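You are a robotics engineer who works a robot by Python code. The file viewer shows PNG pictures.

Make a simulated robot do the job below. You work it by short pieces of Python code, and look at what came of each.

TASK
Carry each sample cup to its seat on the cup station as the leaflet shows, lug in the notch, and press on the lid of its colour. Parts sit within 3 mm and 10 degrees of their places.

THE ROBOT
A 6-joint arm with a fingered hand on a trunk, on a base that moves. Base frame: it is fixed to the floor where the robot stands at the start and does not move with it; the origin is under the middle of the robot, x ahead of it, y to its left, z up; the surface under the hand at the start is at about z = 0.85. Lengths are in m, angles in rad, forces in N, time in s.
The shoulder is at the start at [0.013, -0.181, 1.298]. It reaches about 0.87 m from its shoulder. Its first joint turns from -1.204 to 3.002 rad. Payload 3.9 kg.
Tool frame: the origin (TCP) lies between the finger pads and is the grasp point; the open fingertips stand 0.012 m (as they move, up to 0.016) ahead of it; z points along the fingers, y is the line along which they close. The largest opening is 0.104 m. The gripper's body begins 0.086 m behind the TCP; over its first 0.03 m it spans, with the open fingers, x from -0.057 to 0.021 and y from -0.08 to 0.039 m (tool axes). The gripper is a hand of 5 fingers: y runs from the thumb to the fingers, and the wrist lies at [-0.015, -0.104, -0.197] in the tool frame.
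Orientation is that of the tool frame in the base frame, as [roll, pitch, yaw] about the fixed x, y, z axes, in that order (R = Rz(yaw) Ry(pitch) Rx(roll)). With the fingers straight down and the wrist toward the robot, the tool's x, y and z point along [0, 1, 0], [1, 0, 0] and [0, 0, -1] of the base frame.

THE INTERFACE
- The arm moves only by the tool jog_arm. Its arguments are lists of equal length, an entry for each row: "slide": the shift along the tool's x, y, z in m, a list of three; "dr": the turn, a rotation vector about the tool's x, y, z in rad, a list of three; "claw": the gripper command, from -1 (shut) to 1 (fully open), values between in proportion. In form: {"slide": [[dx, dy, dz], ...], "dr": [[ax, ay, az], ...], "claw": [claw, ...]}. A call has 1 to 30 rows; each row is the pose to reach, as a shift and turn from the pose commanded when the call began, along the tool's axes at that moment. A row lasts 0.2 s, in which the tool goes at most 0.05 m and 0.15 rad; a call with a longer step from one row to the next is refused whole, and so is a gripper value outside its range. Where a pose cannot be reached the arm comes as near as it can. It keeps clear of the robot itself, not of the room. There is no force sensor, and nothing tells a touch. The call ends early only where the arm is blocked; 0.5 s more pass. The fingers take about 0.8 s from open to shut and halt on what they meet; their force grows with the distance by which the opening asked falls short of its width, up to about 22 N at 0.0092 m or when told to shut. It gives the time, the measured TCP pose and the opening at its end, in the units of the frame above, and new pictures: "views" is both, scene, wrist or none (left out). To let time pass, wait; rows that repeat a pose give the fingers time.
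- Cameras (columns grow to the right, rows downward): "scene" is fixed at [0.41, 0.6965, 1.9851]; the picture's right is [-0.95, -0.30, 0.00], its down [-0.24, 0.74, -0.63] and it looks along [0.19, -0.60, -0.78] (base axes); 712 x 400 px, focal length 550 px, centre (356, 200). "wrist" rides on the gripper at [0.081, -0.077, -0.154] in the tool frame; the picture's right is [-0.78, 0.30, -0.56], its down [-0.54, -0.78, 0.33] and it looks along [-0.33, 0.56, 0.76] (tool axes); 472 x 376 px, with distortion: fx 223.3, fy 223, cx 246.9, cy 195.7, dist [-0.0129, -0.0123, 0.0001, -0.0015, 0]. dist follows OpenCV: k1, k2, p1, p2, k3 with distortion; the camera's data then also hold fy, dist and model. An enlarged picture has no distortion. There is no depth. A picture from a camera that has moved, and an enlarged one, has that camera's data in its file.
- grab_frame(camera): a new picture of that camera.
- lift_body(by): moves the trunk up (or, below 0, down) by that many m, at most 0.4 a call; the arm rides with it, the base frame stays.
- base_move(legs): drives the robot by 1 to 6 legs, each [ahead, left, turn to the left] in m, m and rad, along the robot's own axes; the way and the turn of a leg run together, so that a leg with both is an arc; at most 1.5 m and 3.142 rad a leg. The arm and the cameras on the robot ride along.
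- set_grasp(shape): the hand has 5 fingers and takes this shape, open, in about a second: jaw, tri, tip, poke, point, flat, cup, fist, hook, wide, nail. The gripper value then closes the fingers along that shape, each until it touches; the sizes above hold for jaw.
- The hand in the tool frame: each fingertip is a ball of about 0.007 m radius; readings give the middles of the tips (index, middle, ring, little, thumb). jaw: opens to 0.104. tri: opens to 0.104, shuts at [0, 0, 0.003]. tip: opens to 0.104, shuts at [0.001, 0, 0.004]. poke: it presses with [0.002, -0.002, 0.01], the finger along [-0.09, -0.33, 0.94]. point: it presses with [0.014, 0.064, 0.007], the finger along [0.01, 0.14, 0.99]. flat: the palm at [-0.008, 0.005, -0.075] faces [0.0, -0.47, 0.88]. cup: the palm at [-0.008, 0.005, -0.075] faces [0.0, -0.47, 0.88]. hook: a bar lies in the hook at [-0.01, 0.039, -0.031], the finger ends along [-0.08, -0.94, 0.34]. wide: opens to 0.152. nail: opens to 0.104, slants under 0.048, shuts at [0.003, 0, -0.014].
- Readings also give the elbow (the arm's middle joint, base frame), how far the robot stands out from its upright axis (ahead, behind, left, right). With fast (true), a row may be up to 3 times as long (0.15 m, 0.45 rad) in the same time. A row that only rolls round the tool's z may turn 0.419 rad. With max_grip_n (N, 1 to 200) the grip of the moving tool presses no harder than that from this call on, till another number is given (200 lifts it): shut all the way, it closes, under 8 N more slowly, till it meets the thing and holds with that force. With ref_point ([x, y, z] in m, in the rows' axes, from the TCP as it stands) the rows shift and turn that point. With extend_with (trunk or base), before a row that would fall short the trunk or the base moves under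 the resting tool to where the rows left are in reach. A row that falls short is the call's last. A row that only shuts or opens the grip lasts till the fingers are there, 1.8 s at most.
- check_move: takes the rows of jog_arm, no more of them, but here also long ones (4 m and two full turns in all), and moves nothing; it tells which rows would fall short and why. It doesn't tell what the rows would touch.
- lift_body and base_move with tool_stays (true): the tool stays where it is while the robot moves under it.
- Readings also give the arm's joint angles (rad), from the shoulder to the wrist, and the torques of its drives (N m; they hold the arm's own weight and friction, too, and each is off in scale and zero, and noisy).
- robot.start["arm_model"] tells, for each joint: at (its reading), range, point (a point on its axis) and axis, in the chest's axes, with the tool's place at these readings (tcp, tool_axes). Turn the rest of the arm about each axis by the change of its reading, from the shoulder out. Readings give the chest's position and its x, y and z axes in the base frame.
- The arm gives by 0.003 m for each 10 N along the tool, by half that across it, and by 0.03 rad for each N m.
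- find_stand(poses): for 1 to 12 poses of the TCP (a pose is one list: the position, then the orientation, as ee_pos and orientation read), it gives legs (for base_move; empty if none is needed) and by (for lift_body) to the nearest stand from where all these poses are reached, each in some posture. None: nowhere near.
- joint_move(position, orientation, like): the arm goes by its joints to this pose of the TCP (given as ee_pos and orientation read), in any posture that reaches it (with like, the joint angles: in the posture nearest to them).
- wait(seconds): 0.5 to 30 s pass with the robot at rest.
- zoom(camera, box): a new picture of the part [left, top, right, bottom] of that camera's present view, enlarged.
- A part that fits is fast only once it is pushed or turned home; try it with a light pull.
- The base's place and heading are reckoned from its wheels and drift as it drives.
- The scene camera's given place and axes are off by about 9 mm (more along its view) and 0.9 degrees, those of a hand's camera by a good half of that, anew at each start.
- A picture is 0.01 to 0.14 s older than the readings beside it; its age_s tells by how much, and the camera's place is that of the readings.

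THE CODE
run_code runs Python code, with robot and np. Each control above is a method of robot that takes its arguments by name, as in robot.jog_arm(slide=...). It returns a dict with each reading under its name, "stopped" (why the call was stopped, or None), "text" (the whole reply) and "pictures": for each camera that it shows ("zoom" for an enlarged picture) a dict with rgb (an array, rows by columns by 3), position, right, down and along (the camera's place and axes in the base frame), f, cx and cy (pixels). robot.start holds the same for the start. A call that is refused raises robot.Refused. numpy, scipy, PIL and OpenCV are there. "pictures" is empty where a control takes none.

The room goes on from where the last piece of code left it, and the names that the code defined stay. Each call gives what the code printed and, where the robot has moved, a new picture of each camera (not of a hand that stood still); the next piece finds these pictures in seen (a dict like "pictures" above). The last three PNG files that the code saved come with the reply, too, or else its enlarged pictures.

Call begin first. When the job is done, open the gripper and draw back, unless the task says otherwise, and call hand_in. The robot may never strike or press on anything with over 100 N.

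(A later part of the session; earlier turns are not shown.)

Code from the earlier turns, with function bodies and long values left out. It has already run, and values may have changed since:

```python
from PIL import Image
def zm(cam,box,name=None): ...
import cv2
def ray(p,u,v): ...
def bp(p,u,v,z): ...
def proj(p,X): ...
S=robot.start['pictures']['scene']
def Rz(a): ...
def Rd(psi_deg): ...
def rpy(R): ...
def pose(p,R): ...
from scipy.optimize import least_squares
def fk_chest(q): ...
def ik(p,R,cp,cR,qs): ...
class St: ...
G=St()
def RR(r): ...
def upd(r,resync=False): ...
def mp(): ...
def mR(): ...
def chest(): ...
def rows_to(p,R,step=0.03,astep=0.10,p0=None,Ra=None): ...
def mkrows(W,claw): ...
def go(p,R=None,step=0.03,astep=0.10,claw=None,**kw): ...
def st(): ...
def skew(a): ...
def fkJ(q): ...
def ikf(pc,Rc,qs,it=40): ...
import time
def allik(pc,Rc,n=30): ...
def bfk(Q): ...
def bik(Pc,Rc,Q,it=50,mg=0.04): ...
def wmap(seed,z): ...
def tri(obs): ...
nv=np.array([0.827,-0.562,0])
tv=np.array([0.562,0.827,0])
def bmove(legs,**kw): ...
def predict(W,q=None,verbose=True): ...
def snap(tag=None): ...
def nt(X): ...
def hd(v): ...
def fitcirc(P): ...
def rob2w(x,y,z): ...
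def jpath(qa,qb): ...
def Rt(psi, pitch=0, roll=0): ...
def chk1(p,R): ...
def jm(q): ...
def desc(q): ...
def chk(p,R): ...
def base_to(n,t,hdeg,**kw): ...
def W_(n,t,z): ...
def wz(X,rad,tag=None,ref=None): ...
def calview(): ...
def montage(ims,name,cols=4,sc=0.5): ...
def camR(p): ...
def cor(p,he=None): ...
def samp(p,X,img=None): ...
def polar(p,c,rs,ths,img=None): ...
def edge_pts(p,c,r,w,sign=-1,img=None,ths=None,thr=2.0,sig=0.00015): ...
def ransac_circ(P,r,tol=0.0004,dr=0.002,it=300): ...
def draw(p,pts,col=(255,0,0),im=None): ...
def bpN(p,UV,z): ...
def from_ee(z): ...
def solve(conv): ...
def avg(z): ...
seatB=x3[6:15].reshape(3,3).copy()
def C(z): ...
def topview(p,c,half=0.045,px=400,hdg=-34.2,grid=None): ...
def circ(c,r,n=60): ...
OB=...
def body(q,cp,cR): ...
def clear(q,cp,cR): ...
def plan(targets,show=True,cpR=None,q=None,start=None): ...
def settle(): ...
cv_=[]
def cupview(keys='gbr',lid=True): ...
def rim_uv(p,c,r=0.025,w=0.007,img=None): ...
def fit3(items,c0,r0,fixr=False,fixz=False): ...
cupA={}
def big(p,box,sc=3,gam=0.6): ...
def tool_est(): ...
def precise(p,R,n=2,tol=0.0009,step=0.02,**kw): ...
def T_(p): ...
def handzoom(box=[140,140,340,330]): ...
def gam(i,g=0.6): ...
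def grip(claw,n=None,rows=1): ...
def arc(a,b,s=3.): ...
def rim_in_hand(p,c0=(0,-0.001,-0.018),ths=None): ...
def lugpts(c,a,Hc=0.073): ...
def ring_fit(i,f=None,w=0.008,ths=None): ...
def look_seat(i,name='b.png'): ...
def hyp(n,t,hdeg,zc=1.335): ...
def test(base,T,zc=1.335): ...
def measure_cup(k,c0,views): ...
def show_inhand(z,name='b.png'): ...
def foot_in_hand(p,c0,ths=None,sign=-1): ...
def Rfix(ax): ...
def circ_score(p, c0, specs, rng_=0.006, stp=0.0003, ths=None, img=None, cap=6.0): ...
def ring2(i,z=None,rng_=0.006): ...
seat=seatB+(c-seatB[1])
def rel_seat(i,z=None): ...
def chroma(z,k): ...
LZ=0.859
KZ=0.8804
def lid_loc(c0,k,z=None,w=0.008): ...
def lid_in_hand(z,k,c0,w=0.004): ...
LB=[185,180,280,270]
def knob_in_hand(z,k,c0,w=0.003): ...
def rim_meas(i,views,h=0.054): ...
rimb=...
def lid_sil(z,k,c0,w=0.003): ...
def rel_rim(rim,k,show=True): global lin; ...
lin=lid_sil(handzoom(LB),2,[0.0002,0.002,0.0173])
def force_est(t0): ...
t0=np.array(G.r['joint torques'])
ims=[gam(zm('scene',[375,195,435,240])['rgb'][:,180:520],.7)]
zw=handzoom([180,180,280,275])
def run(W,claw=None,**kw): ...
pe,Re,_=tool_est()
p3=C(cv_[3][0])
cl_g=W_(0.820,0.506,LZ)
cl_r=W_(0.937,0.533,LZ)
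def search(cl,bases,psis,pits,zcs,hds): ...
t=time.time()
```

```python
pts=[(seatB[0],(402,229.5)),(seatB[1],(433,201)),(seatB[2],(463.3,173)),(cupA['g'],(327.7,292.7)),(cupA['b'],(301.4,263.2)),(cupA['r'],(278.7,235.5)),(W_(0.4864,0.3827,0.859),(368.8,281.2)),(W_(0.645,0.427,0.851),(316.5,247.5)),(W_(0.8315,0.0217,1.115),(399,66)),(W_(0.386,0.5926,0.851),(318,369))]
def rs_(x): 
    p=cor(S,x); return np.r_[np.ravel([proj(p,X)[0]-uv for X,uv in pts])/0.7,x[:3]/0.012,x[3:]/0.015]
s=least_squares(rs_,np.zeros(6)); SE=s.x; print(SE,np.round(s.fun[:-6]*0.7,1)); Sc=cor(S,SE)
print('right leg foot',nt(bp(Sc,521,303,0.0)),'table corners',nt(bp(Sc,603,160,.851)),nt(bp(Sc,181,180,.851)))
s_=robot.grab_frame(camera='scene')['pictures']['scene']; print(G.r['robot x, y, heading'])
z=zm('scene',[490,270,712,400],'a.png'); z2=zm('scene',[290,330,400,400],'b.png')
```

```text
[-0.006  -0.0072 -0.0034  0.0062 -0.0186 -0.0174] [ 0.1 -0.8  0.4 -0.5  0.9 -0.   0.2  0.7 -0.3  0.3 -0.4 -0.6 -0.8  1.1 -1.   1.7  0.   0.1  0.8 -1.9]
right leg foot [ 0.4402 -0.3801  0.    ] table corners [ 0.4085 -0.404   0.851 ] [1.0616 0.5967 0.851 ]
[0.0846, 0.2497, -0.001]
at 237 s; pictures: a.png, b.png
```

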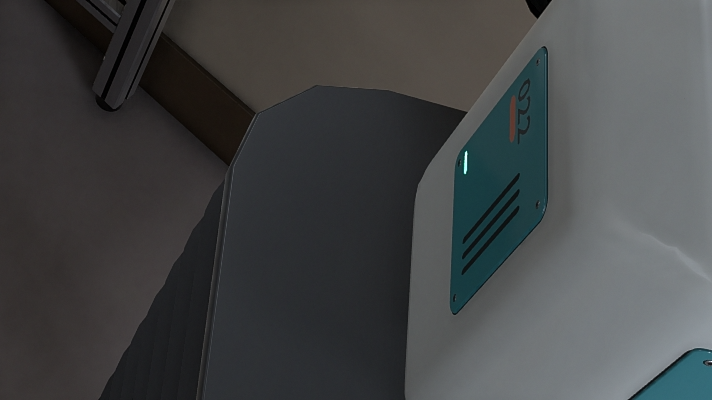

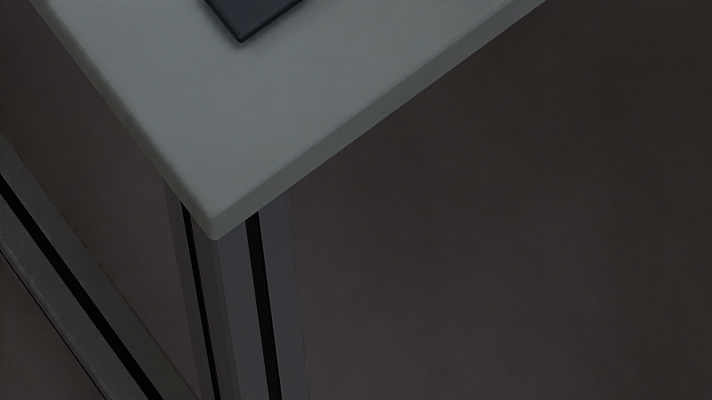

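```python
def inrobot(p,base,dz=0):
    q=dict(p); Rb=Rz(-base[2]); q['position']=Rb@(np.array(p['position'])-[base[0],base[1],dz])
    for k in ('right','down','along'): q[k]=Rb@p[k]
    return q
pa=inrobot(cor(z,SE),[0.0846,0.2497,-0.001]); pb=inrobot(Sc,[0.1929,0.2154,0.281]); ps=inrobot(Sc,[0,0,0.005],-0.038)
for a_,b_ in [((228,172),(484,308)),((258,113),(487,289)),((318,86),(499,277))]:
    print(tri([(pa,*a_),(pb,*b_)]))
for zc in (0.98,1.02,1.06):
    print(zc,[bp(pa,*u,zc)[:2] for u in [(228,172),(258,113),(318,86),(390,91),(198,399)]],'| start',[bp(ps,*u,zc)[:2] for u in [(598,260),(598,304),(604,322),(622,341)]])
print('bellows',[bp(pa,100,399,zz) for zz in (0.4,0.6,0.8)])
```

```text
[ 0.1439 -0.1037  1.0819]
[ 0.1407 -0.1251  1.1163]
[ 0.1117 -0.1556  1.1127]
0.98 [array([ 0.1255, -0.1632]), array([ 0.1114, -0.2136]), array([ 0.0753, -0.2478]), array([ 0.0292, -0.2597]), array([ 0.1259, -0.0068])] | start [array([ 0.1269, -0.1356]), array([ 0.1203, -0.0195]), array([0.106 , 0.0202]), array([0.069 , 0.0526])]
1.02 [array([ 0.1337, -0.1392]), array([ 0.1202, -0.1876]), array([ 0.0854, -0.2204]), array([ 0.0411, -0.2318]), array([0.134 , 0.0111])] | start [array([ 0.1381, -0.104 ]), array([0.1318, 0.0076]), array([0.118 , 0.0458]), array([0.0824, 0.0769])]
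1.06 [array([ 0.1418, -0.1151]), array([ 0.1289, -0.1615]), array([ 0.0955, -0.193 ]), array([ 0.0531, -0.204 ]), array([0.1421, 0.0289])] | start [array([ 0.1493, -0.0724]), array([0.1432, 0.0348]), array([0.1299, 0.0715]), array([0.0958, 0.1013])]
bellows [array([ 0.0947, -0.236 ,  0.4   ]), array([ 0.1245, -0.1503,  0.6   ]), array([ 0.1542, -0.0647,  0.8   ])]
at 237 s; pictures: none, as the robot has not moved
```

```python
OB['seats']=[(0.539,0.24,0.975),(0.541,0.14,0.99),(0.542,0.04,1.025)]
for nm,cl_,b in (('red',cl_r,(0.155,0.325)),('green',cl_g,(0.155,0.325)),('green',cl_g,(0.10,0.32))):
    o=search(cl_,[b],[-80,-70,-60,-50,-40,-30],[0],[1.335,1.28,1.23,1.18,1.13,1.08],[0,10,20,30,40,50])
    for zc in (1.335,1.28,1.23,1.18,1.13,1.08):
        oo=sorted([x for x in o if x[1][2]==zc],key=lambda x:-(min(x[0][0],0.04)+0.5*x[2]))
        for x in oo[:2]: print(nm,x[1],x[0],x[2],x[3])
```

```text
red ((0.155, 0.325), 50, 1.335, -50, 0) (0.018, 'leaflet', 'fore') 0.047 [ 0.14  0.89  0.    0.9   0.27 -1.14  1.46]
red ((0.155, 0.325), 40, 1.335, -40, 0) (0.012, 'leaflet', 'fore') 0.05 [ 0.45  0.7   0.    0.76  0.04 -1.03  1.13]
red ((0.155, 0.325), 40, 1.28, -60, 0) (0.033, 'leaflet', 'fore') 0.046 [ 0.59  0.69  0.    0.75 -0.07 -1.32  1.37]
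red ((0.155, 0.325), 40, 1.28, -50, 0) (0.018, 'leaflet', 'fore') 0.054 [ 0.48  0.73  0.    0.89  0.03 -1.27  1.25]
red ((0.155, 0.325), 30, 1.23, -50, 0) (0.023, 'leaflet', 'fore') 0.054 [ 0.79  0.52  0.    0.77 -0.2  -1.3   1.09]
red ((0.155, 0.325), 40, 1.23, -60, 0) (0.02, 'leaflet', 'fore') 0.052 [ 0.58  0.74  0.    0.91 -0.02 -1.47  1.33]
red ((0.155, 0.325), 30, 1.18, -60, 0) (0.031, 'leaflet', 'fore') 0.05 [ 0.9   0.51  0.    0.74 -0.28 -1.46  1.19]
red ((0.155, 0.325), 40, 1.18, -70, 0) (0.026, 'leaflet', 'fore') 0.048 [ 0.72  0.74  0.    0.87 -0.1  -1.62  1.4 ]
red ((0.155, 0.325), 30, 1.13, -60, 0) (0.025, 'leaflet', 'fore') 0.054 [ 0.96  0.53  0.    0.81 -0.29 -1.56  1.13]
red ((0.155, 0.325), 20, 1.13, -50, 0) (0.024, 'leaflet', 'fore') 0.046 [ 1.1   0.32  0.    0.63 -0.37 -1.38  0.96]
red ((0.155, 0.325), 30, 1.08, -60, 0) (0.019, 'leaflet', 'fore') 0.055 [ 1.04  0.54  0.    0.83 -0.31 -1.64  1.07]
red ((0.155, 0.325), 20, 1.08, -50, 0) (0.02, 'leaflet', 'fore') 0.048 [ 1.17  0.33  0.    0.66 -0.38 -1.46  0.91]
green ((0.155, 0.325), 20, 1.335, -40, 0) (0.011, 'leaflet', 'knuck') 0.096 [ 0.44  0.24  0.    1.16 -0.32 -1.25  1.03]
green ((0.155, 0.325), 30, 1.335, -40, 0) (0.009, 'o0', 'elbow') 0.096 [ 0.23  0.47  0.    1.34 -0.13 -1.33  1.18]
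green ((0.155, 0.325), 10, 1.28, -40, 0) (0.011, 'leaflet', 'knuck') 0.094 [ 0.61  0.06  0.    1.1  -0.44 -1.29  0.88]
green ((0.155, 0.325), 20, 1.28, -50, 0) (0.007, 'leaflet', 'knuck') 0.098 [ 0.51  0.24  0.    1.23 -0.37 -1.46  1.12]
green ((0.155, 0.325), 10, 1.23, -40, 0) (0.011, 'leaflet', 'knuck') 0.1 [ 0.65  0.06  0.    1.21 -0.42 -1.42  0.82]
green ((0.155, 0.325), 10, 1.23, -50, 0) (0.007, 'leaflet', 'knuck') 0.095 [ 0.69  0.04  0.    1.13 -0.51 -1.47  0.99]
green ((0.155, 0.325), 10, 1.18, -40, 0) (0.011, 'leaflet', 'knuck') 0.104 [ 0.71  0.06  0.    1.29 -0.42 -1.54  0.76]
green ((0.155, 0.325), 0, 1.18, -40, 0) (0.011, 'leaflet', 'knuck') 0.092 [ 0.82 -0.14  0.    1.07 -0.53 -1.42  0.73]
green ((0.155, 0.325), 0, 1.13, -40, 0) (0.011, 'leaflet', 'knuck') 0.095 [ 0.89 -0.14  0.    1.12 -0.53 -1.52  0.68]
green ((0.155, 0.325), 10, 1.13, -50, 0) (0.003, 'table', 'elbow') 0.102 [ 0.82  0.04  0.    1.25 -0.51 -1.68  0.87]
green ((0.155, 0.325), 0, 1.08, -50, 0) (0.006, 'table', 'elbow') 0.089 [ 1.   -0.16  0.    1.05 -0.61 -1.64  0.82]
green ((0.155, 0.325), 10, 1.08, -70, 0) (0.002, 'table', 'elbow') 0.088 [ 1.    0.01  0.    1.05 -0.65 -1.85  1.14]
green ((0.1, 0.32), 30, 1.335, -40, 0) (0.011, 'leaflet', 'knuck') 0.083 [ 0.4   0.5   0.    1.07 -0.11 -1.19  1.11]
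green ((0.1, 0.32), 40, 1.335, -40, 0) (0.011, 'leaflet', 'knuck') 0.075 [ 0.09  0.76  0.    1.26  0.13 -1.23  1.34]
green ((0.1, 0.32), 20, 1.28, -40, 0) (0.011, 'leaflet', 'knuck') 0.083 [ 0.62  0.31  0.    1.02 -0.25 -1.26  0.94]
green ((0.1, 0.32), 30, 1.28, -50, 0) (0.007, 'leaflet', 'knuck') 0.082 [ 0.46  0.51  0.    1.15 -0.14 -1.42  1.21]
green ((0.1, 0.32), 20, 1.23, -40, 0) (0.011, 'leaflet', 'knuck') 0.089 [ 0.65  0.33  0.    1.14 -0.23 -1.4   0.89]
green ((0.1, 0.32), 10, 1.23, -40, 0) (0.011, 'leaflet', 'knuck') 0.075 [ 0.82  0.12  0.    0.89 -0.39 -1.27  0.84]
green ((0.1, 0.32), 10, 1.18, -40, 0) (0.011, 'leaflet', 'knuck') 0.082 [ 0.86  0.12  0.    0.99 -0.37 -1.39  0.78]
green ((0.1, 0.32), 20, 1.18, -40, 0) (0.006, 'o0', 'elbow') 0.091 [ 0.7   0.35  0.    1.22 -0.21 -1.52  0.84]
green ((0.1, 0.32), 10, 1.13, -40, 0) (0.011, 'leaflet', 'knuck') 0.085 [ 0.93  0.12  0.    1.04 -0.37 -1.5   0.73]
green ((0.1, 0.32), 20, 1.13, -40, 0) (0.007, 'table', 'elbow') 0.09 [ 0.77  0.36  0.    1.27 -0.21 -1.62  0.79]
green ((0.1, 0.32), 10, 1.08, -40, 0) (0.006, 'table', 'elbow') 0.085 [ 1.01  0.13  0.    1.06 -0.37 -1.59  0.69]
green ((0.1, 0.32), 10, 1.08, -50, 0) (0.007, 'leaflet', 'knuck') 0.078 [ 1.05  0.1   0.    0.96 -0.47 -1.61  0.86]
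at 237 s; pictures: none, as the robot has not moved
```

```python
def base_sweep(n,t,hdeg,q=None,start=None,zc=None):
    bx,by,h=G.r['robot x, y, heading']; b0=(np.array([bx,by,0])@nv,np.array([bx,by,0])@tv,np.degrees(h)) if start is None else start
    q=np.array(G.r['joint angles']) if q is None else q; best={}; zc=zc or G.r['chest position'][2]
    for s in np.linspace(0,1,15):
        b=np.array(b0)+(np.array([n,t,hdeg])-b0)*s; cp,cR=hyp(*b,zc)
        for k,v in clear(q,cp,cR).items():
            if v[0]<best.get(k,(9,))[0]: best[k]=v
    print('sweep',sorted([(v[0],k,v[1]) for k,v in best.items()])[:3],'tcp end',nt(cR@fkJ(q)[0]+cp))
print(nt(mp()))
base_sweep(-0.07,0.254,26); base_sweep(0.10,0.32,26,start=(-0.07,0.254,26))
T=[(W_(0.66,0.56,1.06),Rd(10)),(W_(0.72,0.55,1.0),Rd(-30)),(W_(0.80,0.53,0.96),Rd(-40)),(cl_g+[0,0,0.06],Rd(-40)),(cl_g+[0,0,0.0175],Rd(-40))]
for k in range(2,6): test((0.10,0.32,26),T[k-2:k])
```

```text
[0.5393 0.2402 1.099 ]
sweep [(0.148, 'o1', 'elbow'), (0.149, 'o0', 'elbow'), (0.159, 'o2', 'elbow')] tcp end [0.4811 0.51   1.1041]
sweep [(0.049, 'o0', 'elbow'), (0.078, 'o1', 'elbow'), (0.141, 'o2', 'elbow')] tcp end [0.6511 0.576  1.1041]
(0.1, 0.32, 26) ikerr 0.0000 jointmargin 0.34 sv 0.064 q [ 0.41  0.32  0.    1.61 -0.2  -1.62  0.85] [(0.032, 'o0', 'elbow'), (0.065, 'leaflet', 'knuck'), (0.066, 'o1', 'elbow')]
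(0.1, 0.32, 26) ikerr 0.0001 jointmargin 0.38 sv 0.091 q [ 0.53  0.4   0.    1.23 -0.18 -1.43  1.  ] [(0.033, 'leaflet', 'knuck'), (0.056, 'o0', 'elbow'), (0.113, 'o1', 'elbow')]
(0.1, 0.32, 26) ikerr 0.0000 jointmargin 0.58 sv 0.086 q [ 0.49  0.44  0.    1.12 -0.15 -1.29  1.02] [(0.011, 'leaflet', 'knuck'), (0.056, 'o0', 'elbow'), (0.104, 'table', 'knuck')]
(0.1, 0.32, 26) ikerr 0.0000 jointmargin 0.72 sv 0.080 q [ 0.5   0.41  0.    0.98 -0.19 -1.16  1.06] [(0.011, 'leaflet', 'knuck'), (0.056, 'o0', 'elbow'), (0.061, 'table', 'knuck')]
at 237 s; pictures: none, as the robot has not moved
```

```python
go(W_(0.60,0.22,1.10),Rd(-15))
bmove([[0,0,0.455]]); base_sweep(0.10,0.32,26)
base_to(0.10,0.32,26); print(nt(mp()))
V=[(W_(0.76,0.56,1.02),Rd(-35))]
if plan(V):
    go(*V[0]); f=snap()
    cg_,s,im1=lid_loc(cl_g,1,w=0.012); print(nt(cg_),s)
    cr_,s,im2=lid_loc(cl_r,0,w=0.012); print(nt(cr_),s)
    montage([im1,im2],'a.png',2,1.2)
```

```text
t 239.6 p [0.7438 0.123  1.0971] err mm [0. 0. 0.] rot err deg [0. 0. 0.] w 0.0403 q [0.553, 0.508, 0.0, 1.766, 0.347, -1.681, 0.278] chest [0.0614, 0.2349, 1.3362] base [0.0828, 0.2534, 0.46]
sweep [(0.068, 'o0', 'elbow'), (0.112, 'o1', 'elbow'), (0.138, 'leaflet', 'knuck')] tcp end [0.7152 0.5839 1.1033]
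t 241.9 p [0.9246 0.0826 1.0971] err mm [0. 0. 0.] rot err deg [0. 0. 0.] w 0.0403 q [0.555, 0.506, 0.0, 1.766, 0.347, -1.681, 0.278] chest [0.2434, 0.1882, 1.3355] base [0.2644, 0.2027, 0.463]
[0.7182 0.5879 1.0971]
ikerr 0.0000 jointmargin 0.34 sv 0.078 q [ 0.55  0.35  0.    1.46 -0.21 -1.63  0.89] [(0.06, 'o0', 'elbow'), (0.066, 'leaflet', 'knuck'), (0.11, 'o1', 'elbow')]
[0.8171 0.5134 0.859 ] 0.5830366385596798
[0.9334 0.5397 0.859 ] 0.8152865381200447
at 244 s; pictures: scene, wrist, a.png
```

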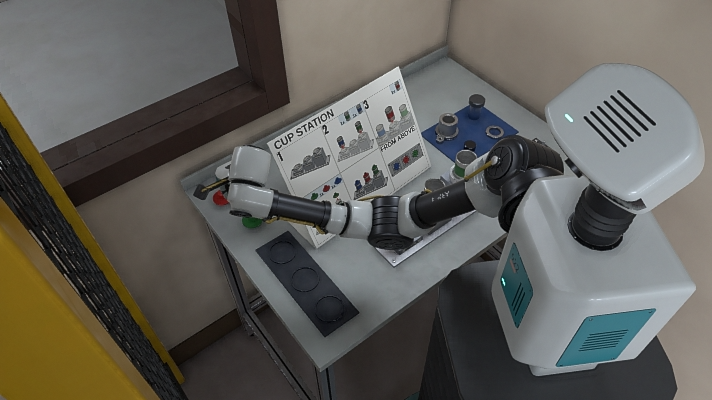

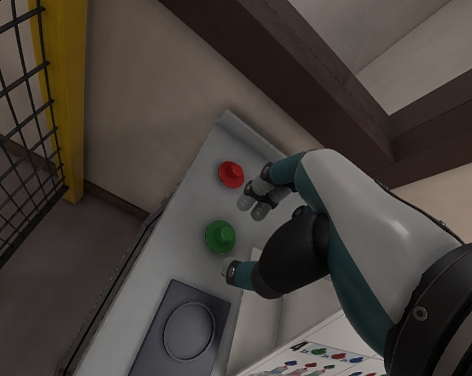

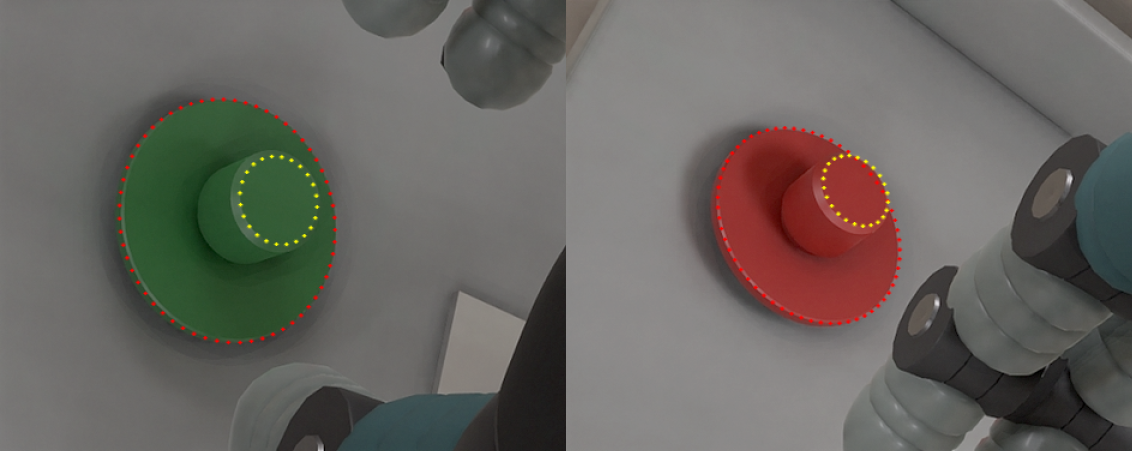

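```python
R=Rd(-38); G.off=np.zeros(3)
V=[(cg_+W_(0,0.015,0.11),R),(cg_+[0,0,0.056],R)]
if plan(V):
    go(*V[0]); precise(V[1][0],R,n=2)
    settle(); c2,s,im2=lid_loc(cg_,1); print(nt(c2),(c2-cg_)*1000,s)
    Image.fromarray(im2).save('a.png'); zm('scene',[190,130,350,260],'b.png')
```

```text
ikerr 0.0000 jointmargin 0.45 sv 0.087 q [ 0.49  0.44  0.    1.13 -0.15 -1.28  1.  ] [(0.018, 'leaflet', 'knuck'), (0.054, 'o0', 'elbow'), (0.1, 'table', 'knuck')]
err mm [-1.6171  0.3127 -0.259 ] deg [ 0.0109  0.0143 -0.1538] off [-1.6073  1.2781 -0.426 ]
[0.8168 0.513  0.859 ] [-0.44 -0.12  0.  ] 0.6222866337554649
at 248 s; pictures: scene, wrist, a.png, b.png
```

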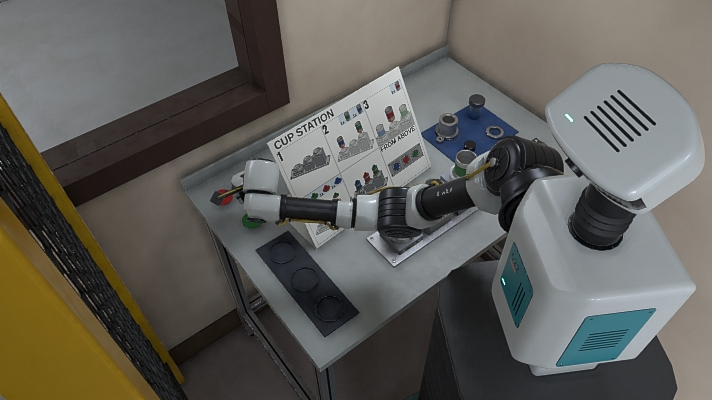

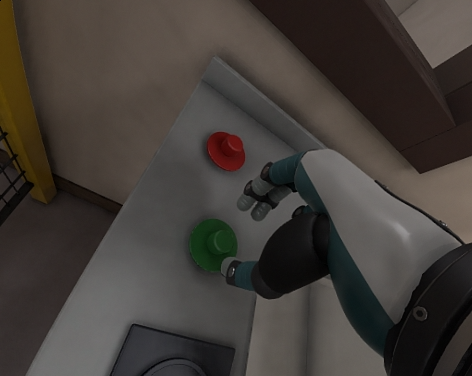

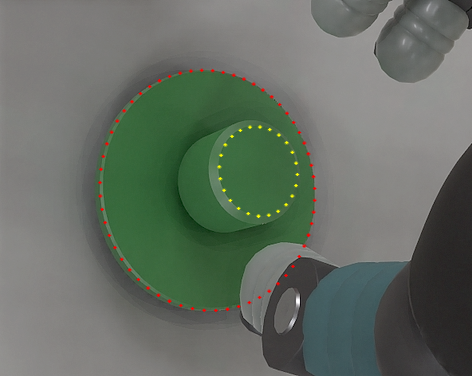

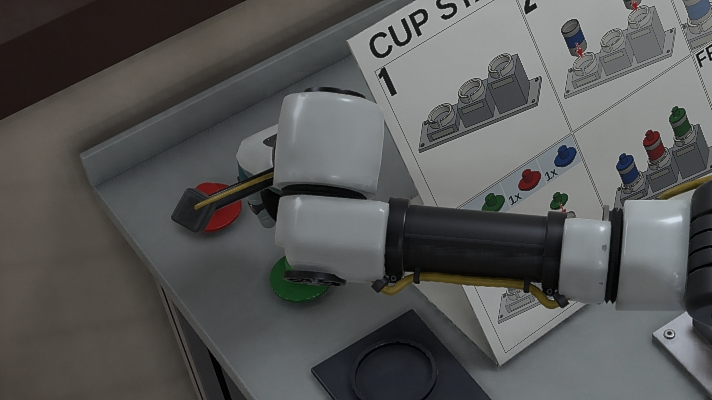

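```python
def pick_lid(cl,k,R):
    precise(np.r_[cl[:2],0.895],R,n=2,claw=-0.2,step=0.01)
    precise(np.r_[cl[:2],0.8765],R,n=2,step=0.006)
    pe,Re,_=tool_est(); ex=Re.T@(cl-pe); z0=handzoom(LB); c=lid_sil(z0,k,ex,0.005); print('expected',ex,'seen',c)
    if np.hypot(c[0],c[1])<0.0025:
        grip(-0.45); grip(-1,12); settle(); z1=handzoom(LB); c=lid_sil(z1,k,c,0.004); print('closed',c)
        go(G.p+[0,0,0.012],step=0.004); go(G.p+[0,0,0.03],step=0.015); settle(); z2=handzoom(LB); c=lid_sil(z2,k,c); print('lifted',c)
        montage([gam(z['rgb'],.7) for z in (z0,z1,z2)],'a.png',3,1); return c
    Image.fromarray(z0['rgb']).save('a.png')
lin=pick_lid((c2+cg_)/2,1,R)
```

```text
err mm [-0.0759 -0.4849  0.0254] deg [ 0.0446  0.0154 -0.1415] off [-1.6073  1.2781 -0.426 ]
err mm [ 0.5861 -0.2041  0.0787] deg [ 0.0028  0.0815 -0.1635] off [ 0.0899  1.7864 -1.6939]
expected [-0.0002 -0.0006  0.0176] seen [ 0.0005 -0.0008  0.0176]
width 0.0271 [[0.0091, 0.0219, 0.0036], [-0.009, 0.0218, 0.0038], [-0.0247, -0.0067, -0.0551], [-0.0362, -0.0082, -0.0627], [0.0003, -0.0215, 0.0037]]
width 0.0127 [[0.009, 0.0123, 0.0047], [-0.0088, 0.013, 0.004], [-0.0252, -0.0071, -0.057], [-0.0363, -0.0083, -0.0621], [0.0004, -0.0159, 0.0027]]
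closed [-0.0002  0.0011  0.0176]
lifted [-0.0006  0.001   0.0176]
at 257 s; pictures: scene, wrist, a.png
```

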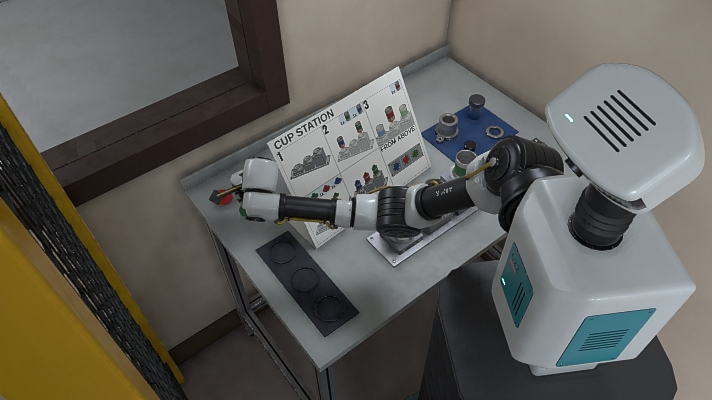

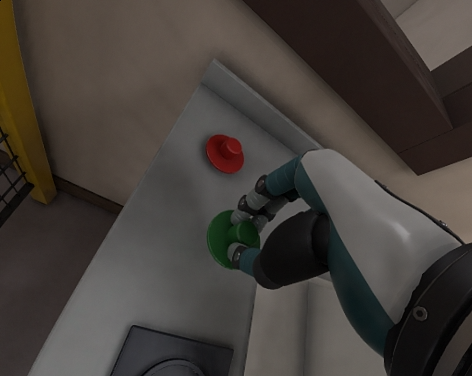

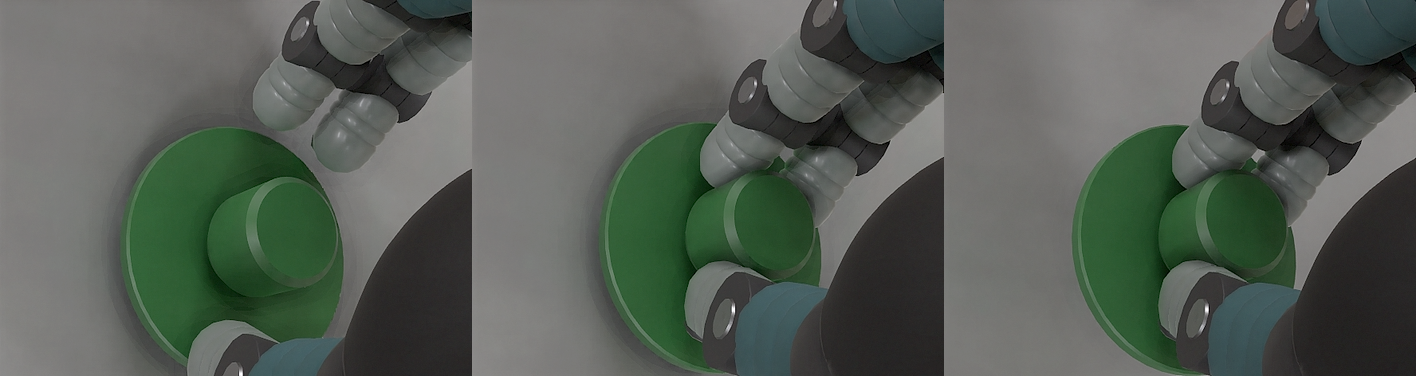

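```python
V=[(W_(0.80,0.54,0.98),Rd(-38)),(W_(0.76,0.56,1.03),Rd(-30)),(W_(0.718,0.585,1.11),Rd(15))]
def retreat(V,turn):
    if plan(V):
        for T in V: go(*T,step=0.025,astep=0.08)
        h=np.degrees(G.r['robot x, y, heading'][2]); base_sweep(-0.07,0.255,h)
        base_to(-0.07,0.255,h); base_sweep(-0.07,0.255,turn)
        base_to(-0.07,0.255,turn); print(nt(mp())); return True
retreat(V,-20)
```

```text
ikerr 0.0000 jointmargin 0.33 sv 0.073 q [ 0.57  0.55  0.    1.77  0.43 -1.68  0.25] [(0.027, 'leaflet', 'knuck'), (0.058, 'o0', 'elbow'), (0.108, 'o1', 'elbow')]
sweep [(0.071, 'o0', 'elbow'), (0.109, 'o1', 'elbow'), (0.142, 'leaflet', 'knuck')] tcp end [0.5431 0.5223 1.1161]
t 263.3 p [0.744  0.129  1.1112] err mm [0. 0. 0.] rot err deg [0. 0. 0.] w 0.0116 q [0.565, 0.548, 0.0, 1.787, 0.428, -1.695, 0.255] chest [0.0615, 0.2379, 1.3351] base [0.0863, 0.257, 0.462]
sweep [(0.127, 'o2', 'knuck'), (0.151, 'o0', 'elbow'), (0.152, 'o1', 'elbow')] tcp end [ 0.545  -0.0047  1.1158]
t 265.7 p [ 0.4516 -0.3079  1.1111] err mm [0. 0. 0.] rot err deg [0. 0. 0.] w 0.0115 q [0.565, 0.548, 0.0, 1.785, 0.429, -1.693, 0.257] chest [0.0582, 0.2595, 1.335] base [0.0844, 0.2533, -0.34]
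[ 0.5465 -0.0008  1.1111]
at 266 s; pictures: scene, wrist
```

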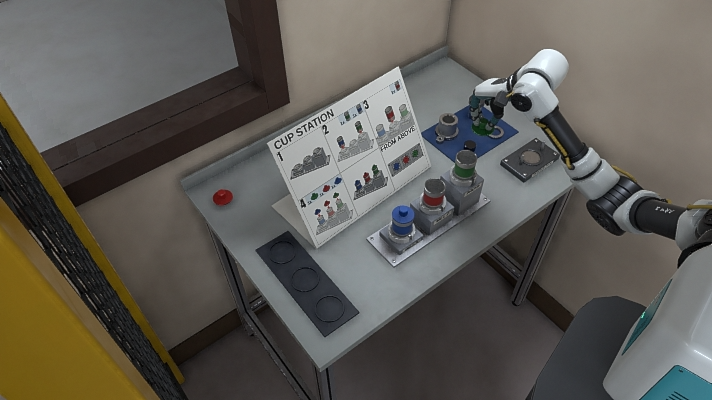

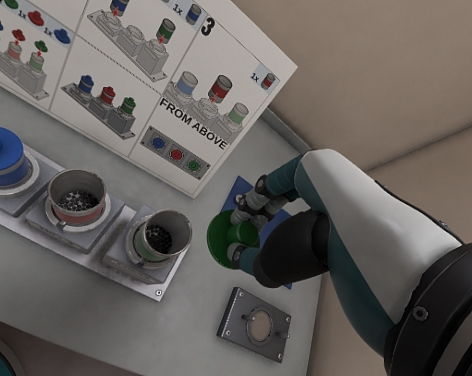

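```python
def rim_meas(i,views,h=0.054,w=0.012):
    c0=seat[i]+[0,0,h]; it=[];ims=[]
    for T in views:
        if T is not None: go(*T,step=0.025,astep=0.08)
        f=snap(); z=wz(c0,0.038,'rim',f); p=C(z)
        c,s=circ_score(p,c0,[(0.026,0,0),(0.0236,0,0)],w,0.0004); c0=c; w=0.004
        P=edge_pts(p,c,0.026,0.0007,0); o=ransac_circ(P,0.026,0.00025,0.001); uv=proj(p,P[o[3]]); it.append((p,uv)); ims.append(draw(p,circ(c,0.0236),(255,255,0),draw(p,P[o[3]],im=gam(z['rgb'],.8))))
    c,r,sd=fit3(it,c0,0.026); print('rim',nt(c),(c-seat[i])*1000,r,sd,[np.round((fitcirc(bpN(p,uv,c[2]))[0]-c[:2])*1000,1) for p,uv in it])
    return c,ims
V=[(seat[2]+W_(0.045,-0.015,0.135),Rd(10)),(seat[2]+W_(0.03,-0.015,0.13),Rd(-5))]
if plan(V):
    rimg,ims=rim_meas(2,[None]+V); montage(ims,'b.png',3,1)
z=handzoom(LB); lin=lid_sil(z,1,lin); kn,s,im=knob_in_hand(z,1,lin); print(lin,kn,s,kn-lin,G.r['fingertips'])
Image.fromarray(cv2.resize(im,None,fx=2,fy=2,interpolation=cv2.INTER_CUBIC)).save('a.png')
```

```text
ikerr 0.0000 jointmargin 0.35 sv 0.074 q [ 0.67  0.55  0.    1.58  0.7  -1.62 -0.19] [(0.113, 'o2', 'knuck'), (0.161, 'leaflet', 'knuck'), (0.175, 'o1', 'knuck')]
rim [0.544  0.0407 1.0211] [ 2.2258 -0.7753 52.5909] 0.02606253711394102 0.2110034051491511 [array([-0.1, -0.1]), array([-0.2, -0. ]), array([0.4, 0.1])]
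[-0.0005  0.0011  0.0176] [-0.0008  0.0023  0.0176] 0.776970180639751 [-0.0003  0.0012  0.    ] [[0.009, 0.0123, 0.0047], [-0.0088, 0.013, 0.004], [-0.0249, -0.0043, -0.0644], [-0.037, -0.0055, -0.0699], [-0.0005, -0.0163, 0.0033]]
at 270 s; pictures: scene, wrist, b.png, a.png
```

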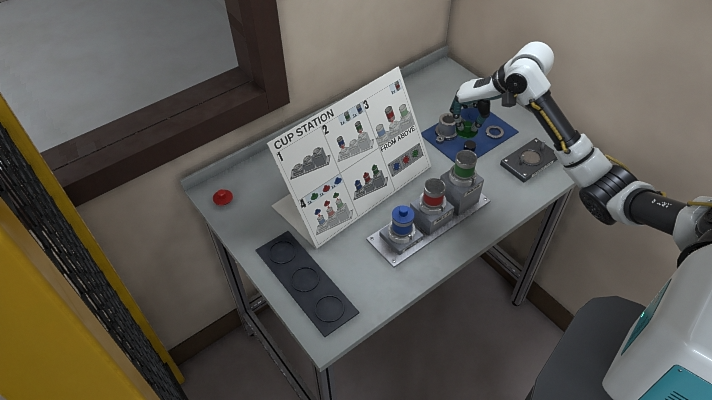

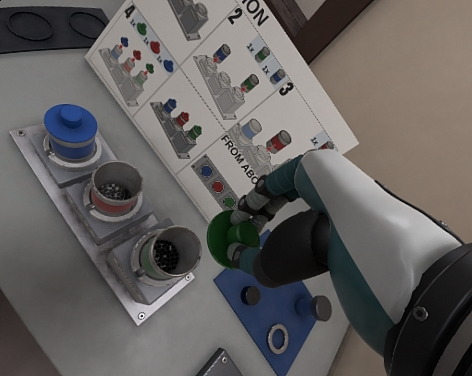

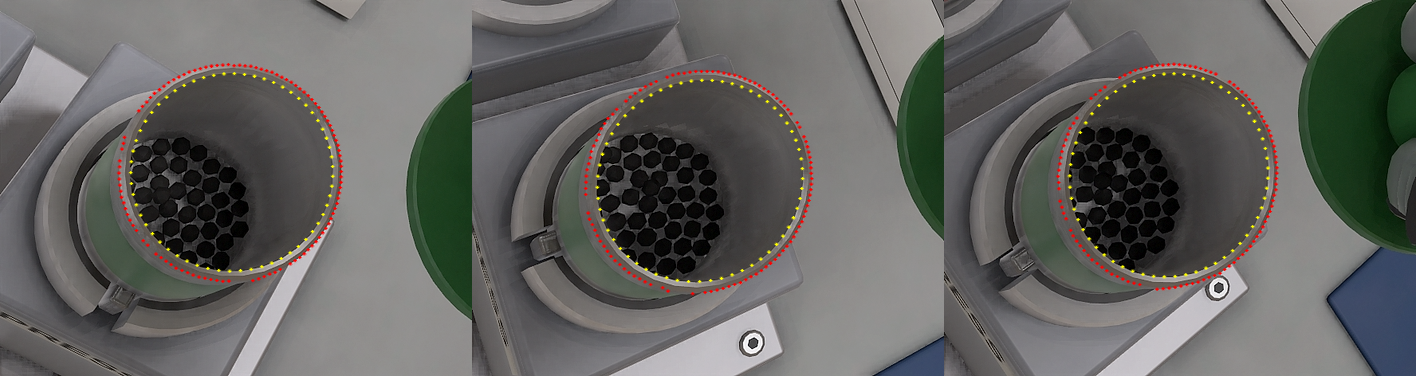

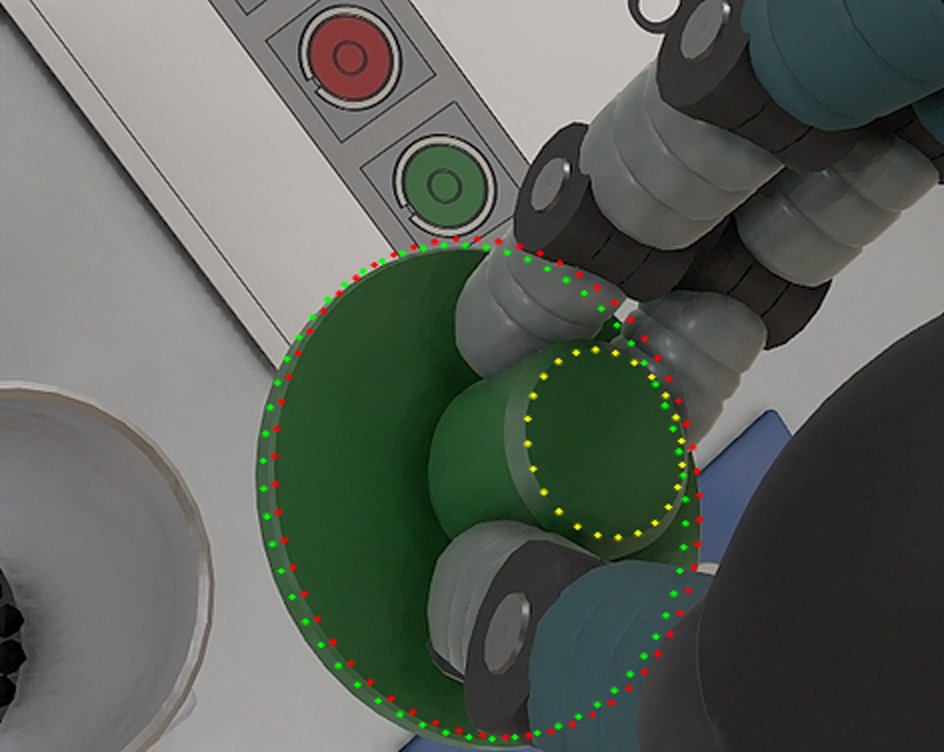

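```python
KOFF=np.array([-0.0014,0.0014,0])
ax=-(kn-lin-KOFF)+[0,0,KZ-LZ]; print(ax)
rimg[2]=1.0216
R=Rd(0)@Rfix(ax); G.off=np.zeros(3)
if plan([(rimg+[0,0,0.04]-R@lin,R),(rimg-R@lin,R)]):
    go(rimg+[0,0,0.04]-R@lin,R,step=0.02,astep=0.08)
    precise(rimg+[0,0,0.015]-R@lin,R,step=0.01,n=2)
    e=rel_rim(rimg,1); za=zm('scene',[435,130,500,179]); Image.fromarray(gam(za['rgb'],.7)).save('a.png')
```

```text
[-0.0011  0.0002  0.0214]
ikerr 0.0000 jointmargin 0.39 sv 0.078 q [ 0.51  0.57  0.    1.64  0.8  -1.53 -0.22] [(0.048, 'o2', 'knuck'), (0.111, 'o1', 'knuck'), (0.161, 'leaflet', 'knuck')]
err mm [ 0.5886  0.1432 -1.0744] deg [-0.2184  0.0621 -0.3042] off [0.5697 0.6147 0.7691]
lid - rim mm [-0.6085 -0.1483 13.9256] rim shift [1.09 0.25 0.  ] 1.81 lin [-0.457   1.0233 17.5795] [13.22, 6.02, 0.54, 5.65, -0.59, 0.52, 0.06]
at 273 s; pictures: scene, wrist, b.png, a.png
```

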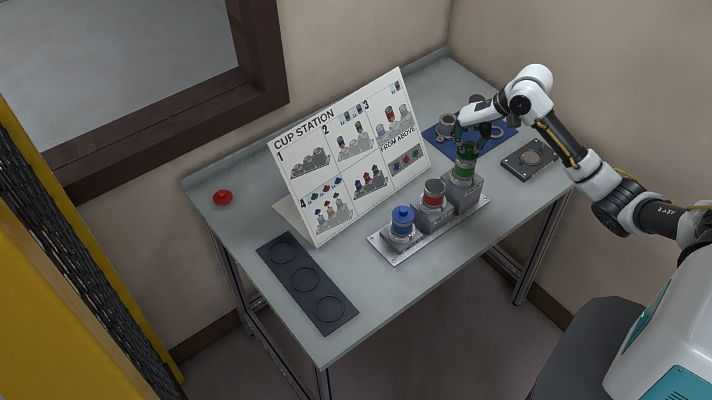

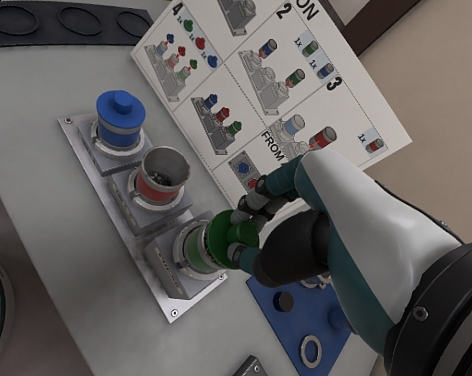

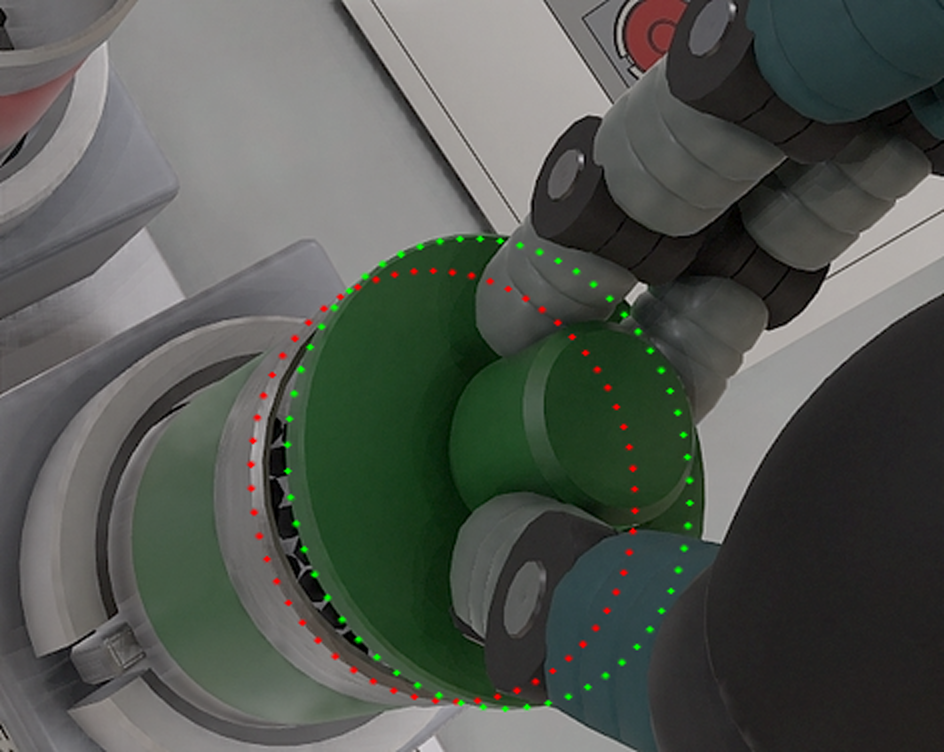

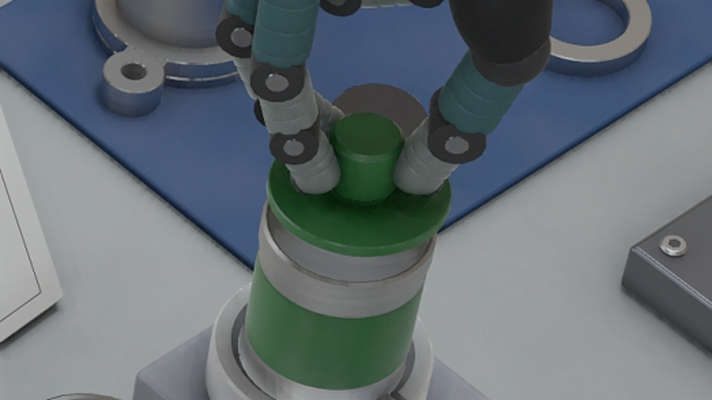

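```python
go(G.p+[0.0007,0,-0.004],step=0.002); e=rel_rim(rimg,1); za=zm('scene',[435,130,500,179])
go(G.p+[-0.5*e[0],-0.5*e[1],0.005-e[2]],step=0.002); settle(); pe,Re,_=tool_est(); print((pe+Re@lin-rimg)*1000,G.r['joint torques']); zb=zm('scene',[435,130,500,179]); zw=handzoom([180,180,280,275])
montage([gam(za['rgb'],.7),gam(zb['rgb'],.7)],'a.png',2,1); Image.fromarray(cv2.resize(gam(zw['rgb'],.7),None,fx=2,fy=2)).save('b.png')
```

```text
lid - rim mm [-0.2015 -0.3518 10.356 ] rim shift [ 0.01 -0.11  0.  ] 1.73 lin [-0.427   1.0533 17.5795] [14.2, 6.5, 0.72, 5.79, -0.53, 0.58, -0.01]
[1.1304 1.3735 5.0944] [13.71, 6.64, 0.89, 5.98, -0.54, 0.51, 0.03]
at 275 s; pictures: scene, wrist, a.png, b.png
```

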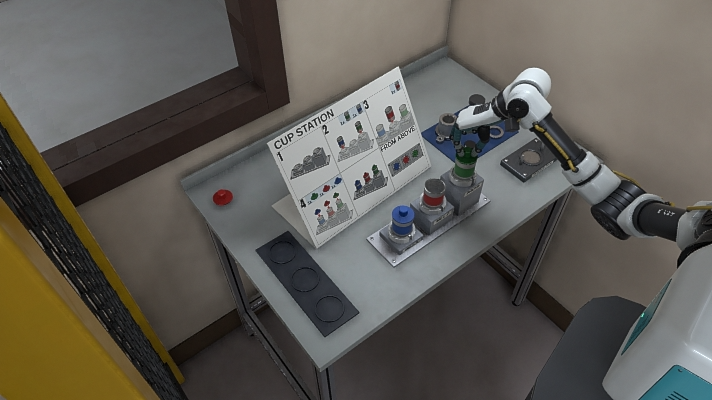

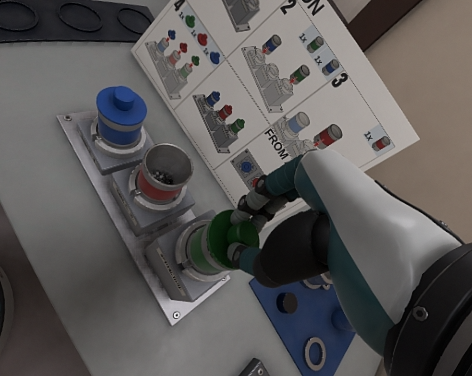

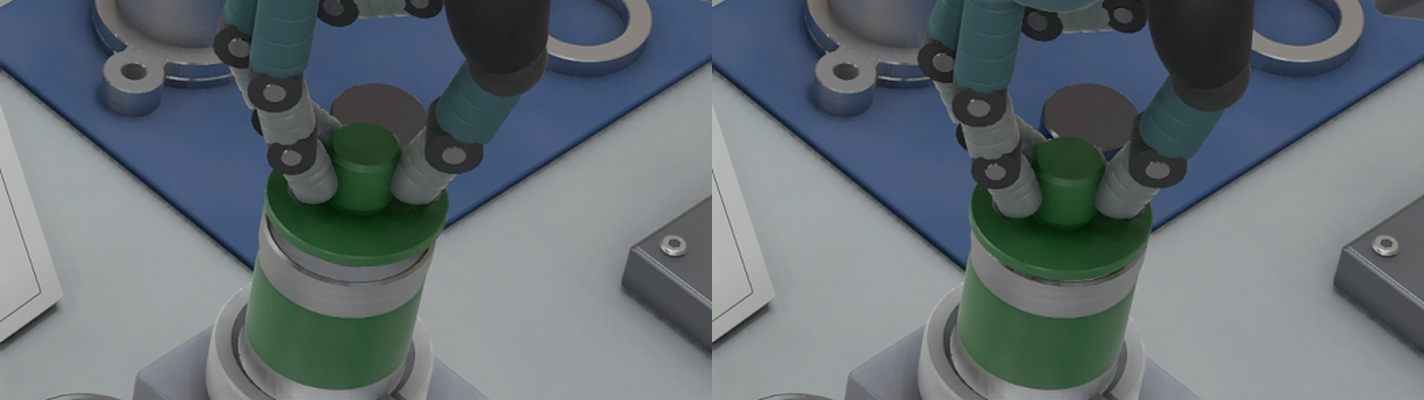

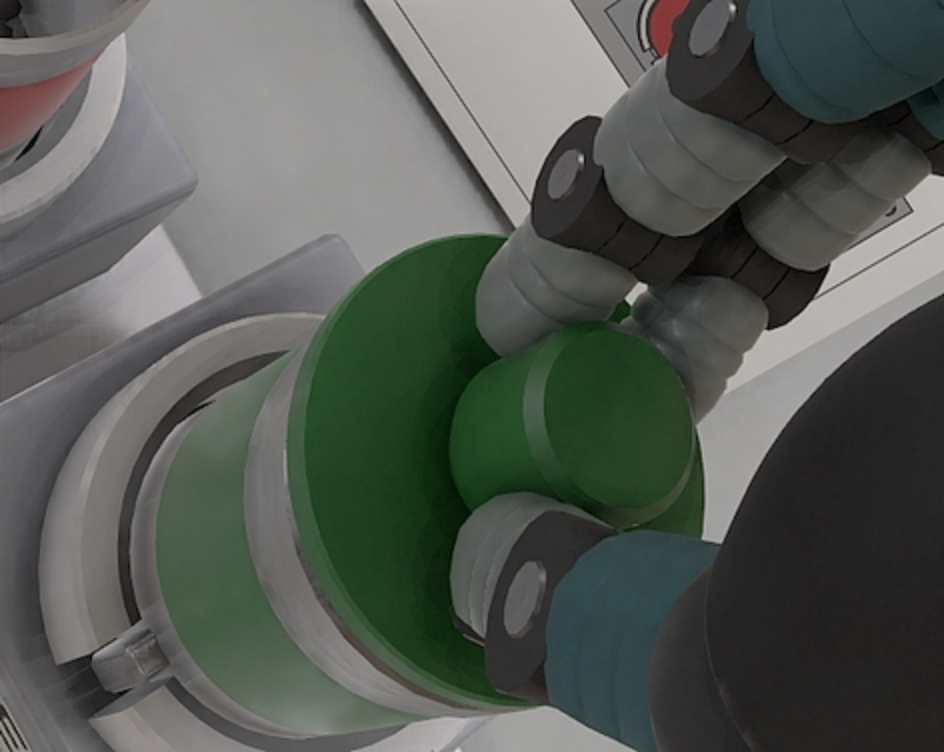

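```python
def press(rim,box,crop,n=7):
    t0=np.array(G.r['joint torques']); ims=[]; G.tol=0.02; z0=G.p[2]
    for k in range(n):
        if not go(G.p+[0,0,-0.0022],step=0.0011): break
        pe,Re,_=tool_est(); F=force_est(t0)
        print(k,'lid-rim',(pe+Re@lin-rim)*1000,'F~',round(F,1))
        if k in (0,2,n-1) or F>20: ims.append(gam(zm('scene',box)['rgb'][:,crop[0]:crop[1]],.7))
        if F>20: break
    go(np.r_[G.p[:2],z0-0.003],step=0.003); pe,Re,_=tool_est(); print('eased',(pe+Re@lin-rim)*1000,round(force_est(t0),1)); ims.append(gam(zm('scene',box)['rgb'][:,crop[0]:crop[1]],.7))
    go(np.r_[G.p[:2],z0+0.0015],step=0.0015); pe,Re,_=tool_est(); print('pulled',(pe+Re@lin-rim)*1000,round(force_est(t0),1)); ims.append(gam(zm('scene',box)['rgb'][:,crop[0]:crop[1]],.7))
    G.tol=0.008; montage(ims,'a.png',5,0.95); return t0
go(G.p+[-0.0004,-0.0005,0])
t0=press(rimg,[430,140,500,195],(210,500))
```

```text
0 lid-rim [ 0.4692 -0.6536  3.3699] F~ 0.4
1 lid-rim [1.2662 0.2777 2.0735] F~ 2.5
2 lid-rim [0.7366 0.5697 2.2177] F~ 5.7
3 lid-rim [-0.0051  0.8029  1.5878] F~ 6.9
4 lid-rim [0.6369 0.1901 0.3587] F~ 9.5
5 lid-rim [ 0.8808 -0.1286  0.8103] F~ 12.7
6 lid-rim [ 1.0283 -0.1461  0.5108] F~ 15.9
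eased [ 0.3996 -0.2334  1.593 ] -2.1
pulled [1.2793 0.9828 6.2197] -2.5
at 282 s; pictures: scene, wrist, a.png
```

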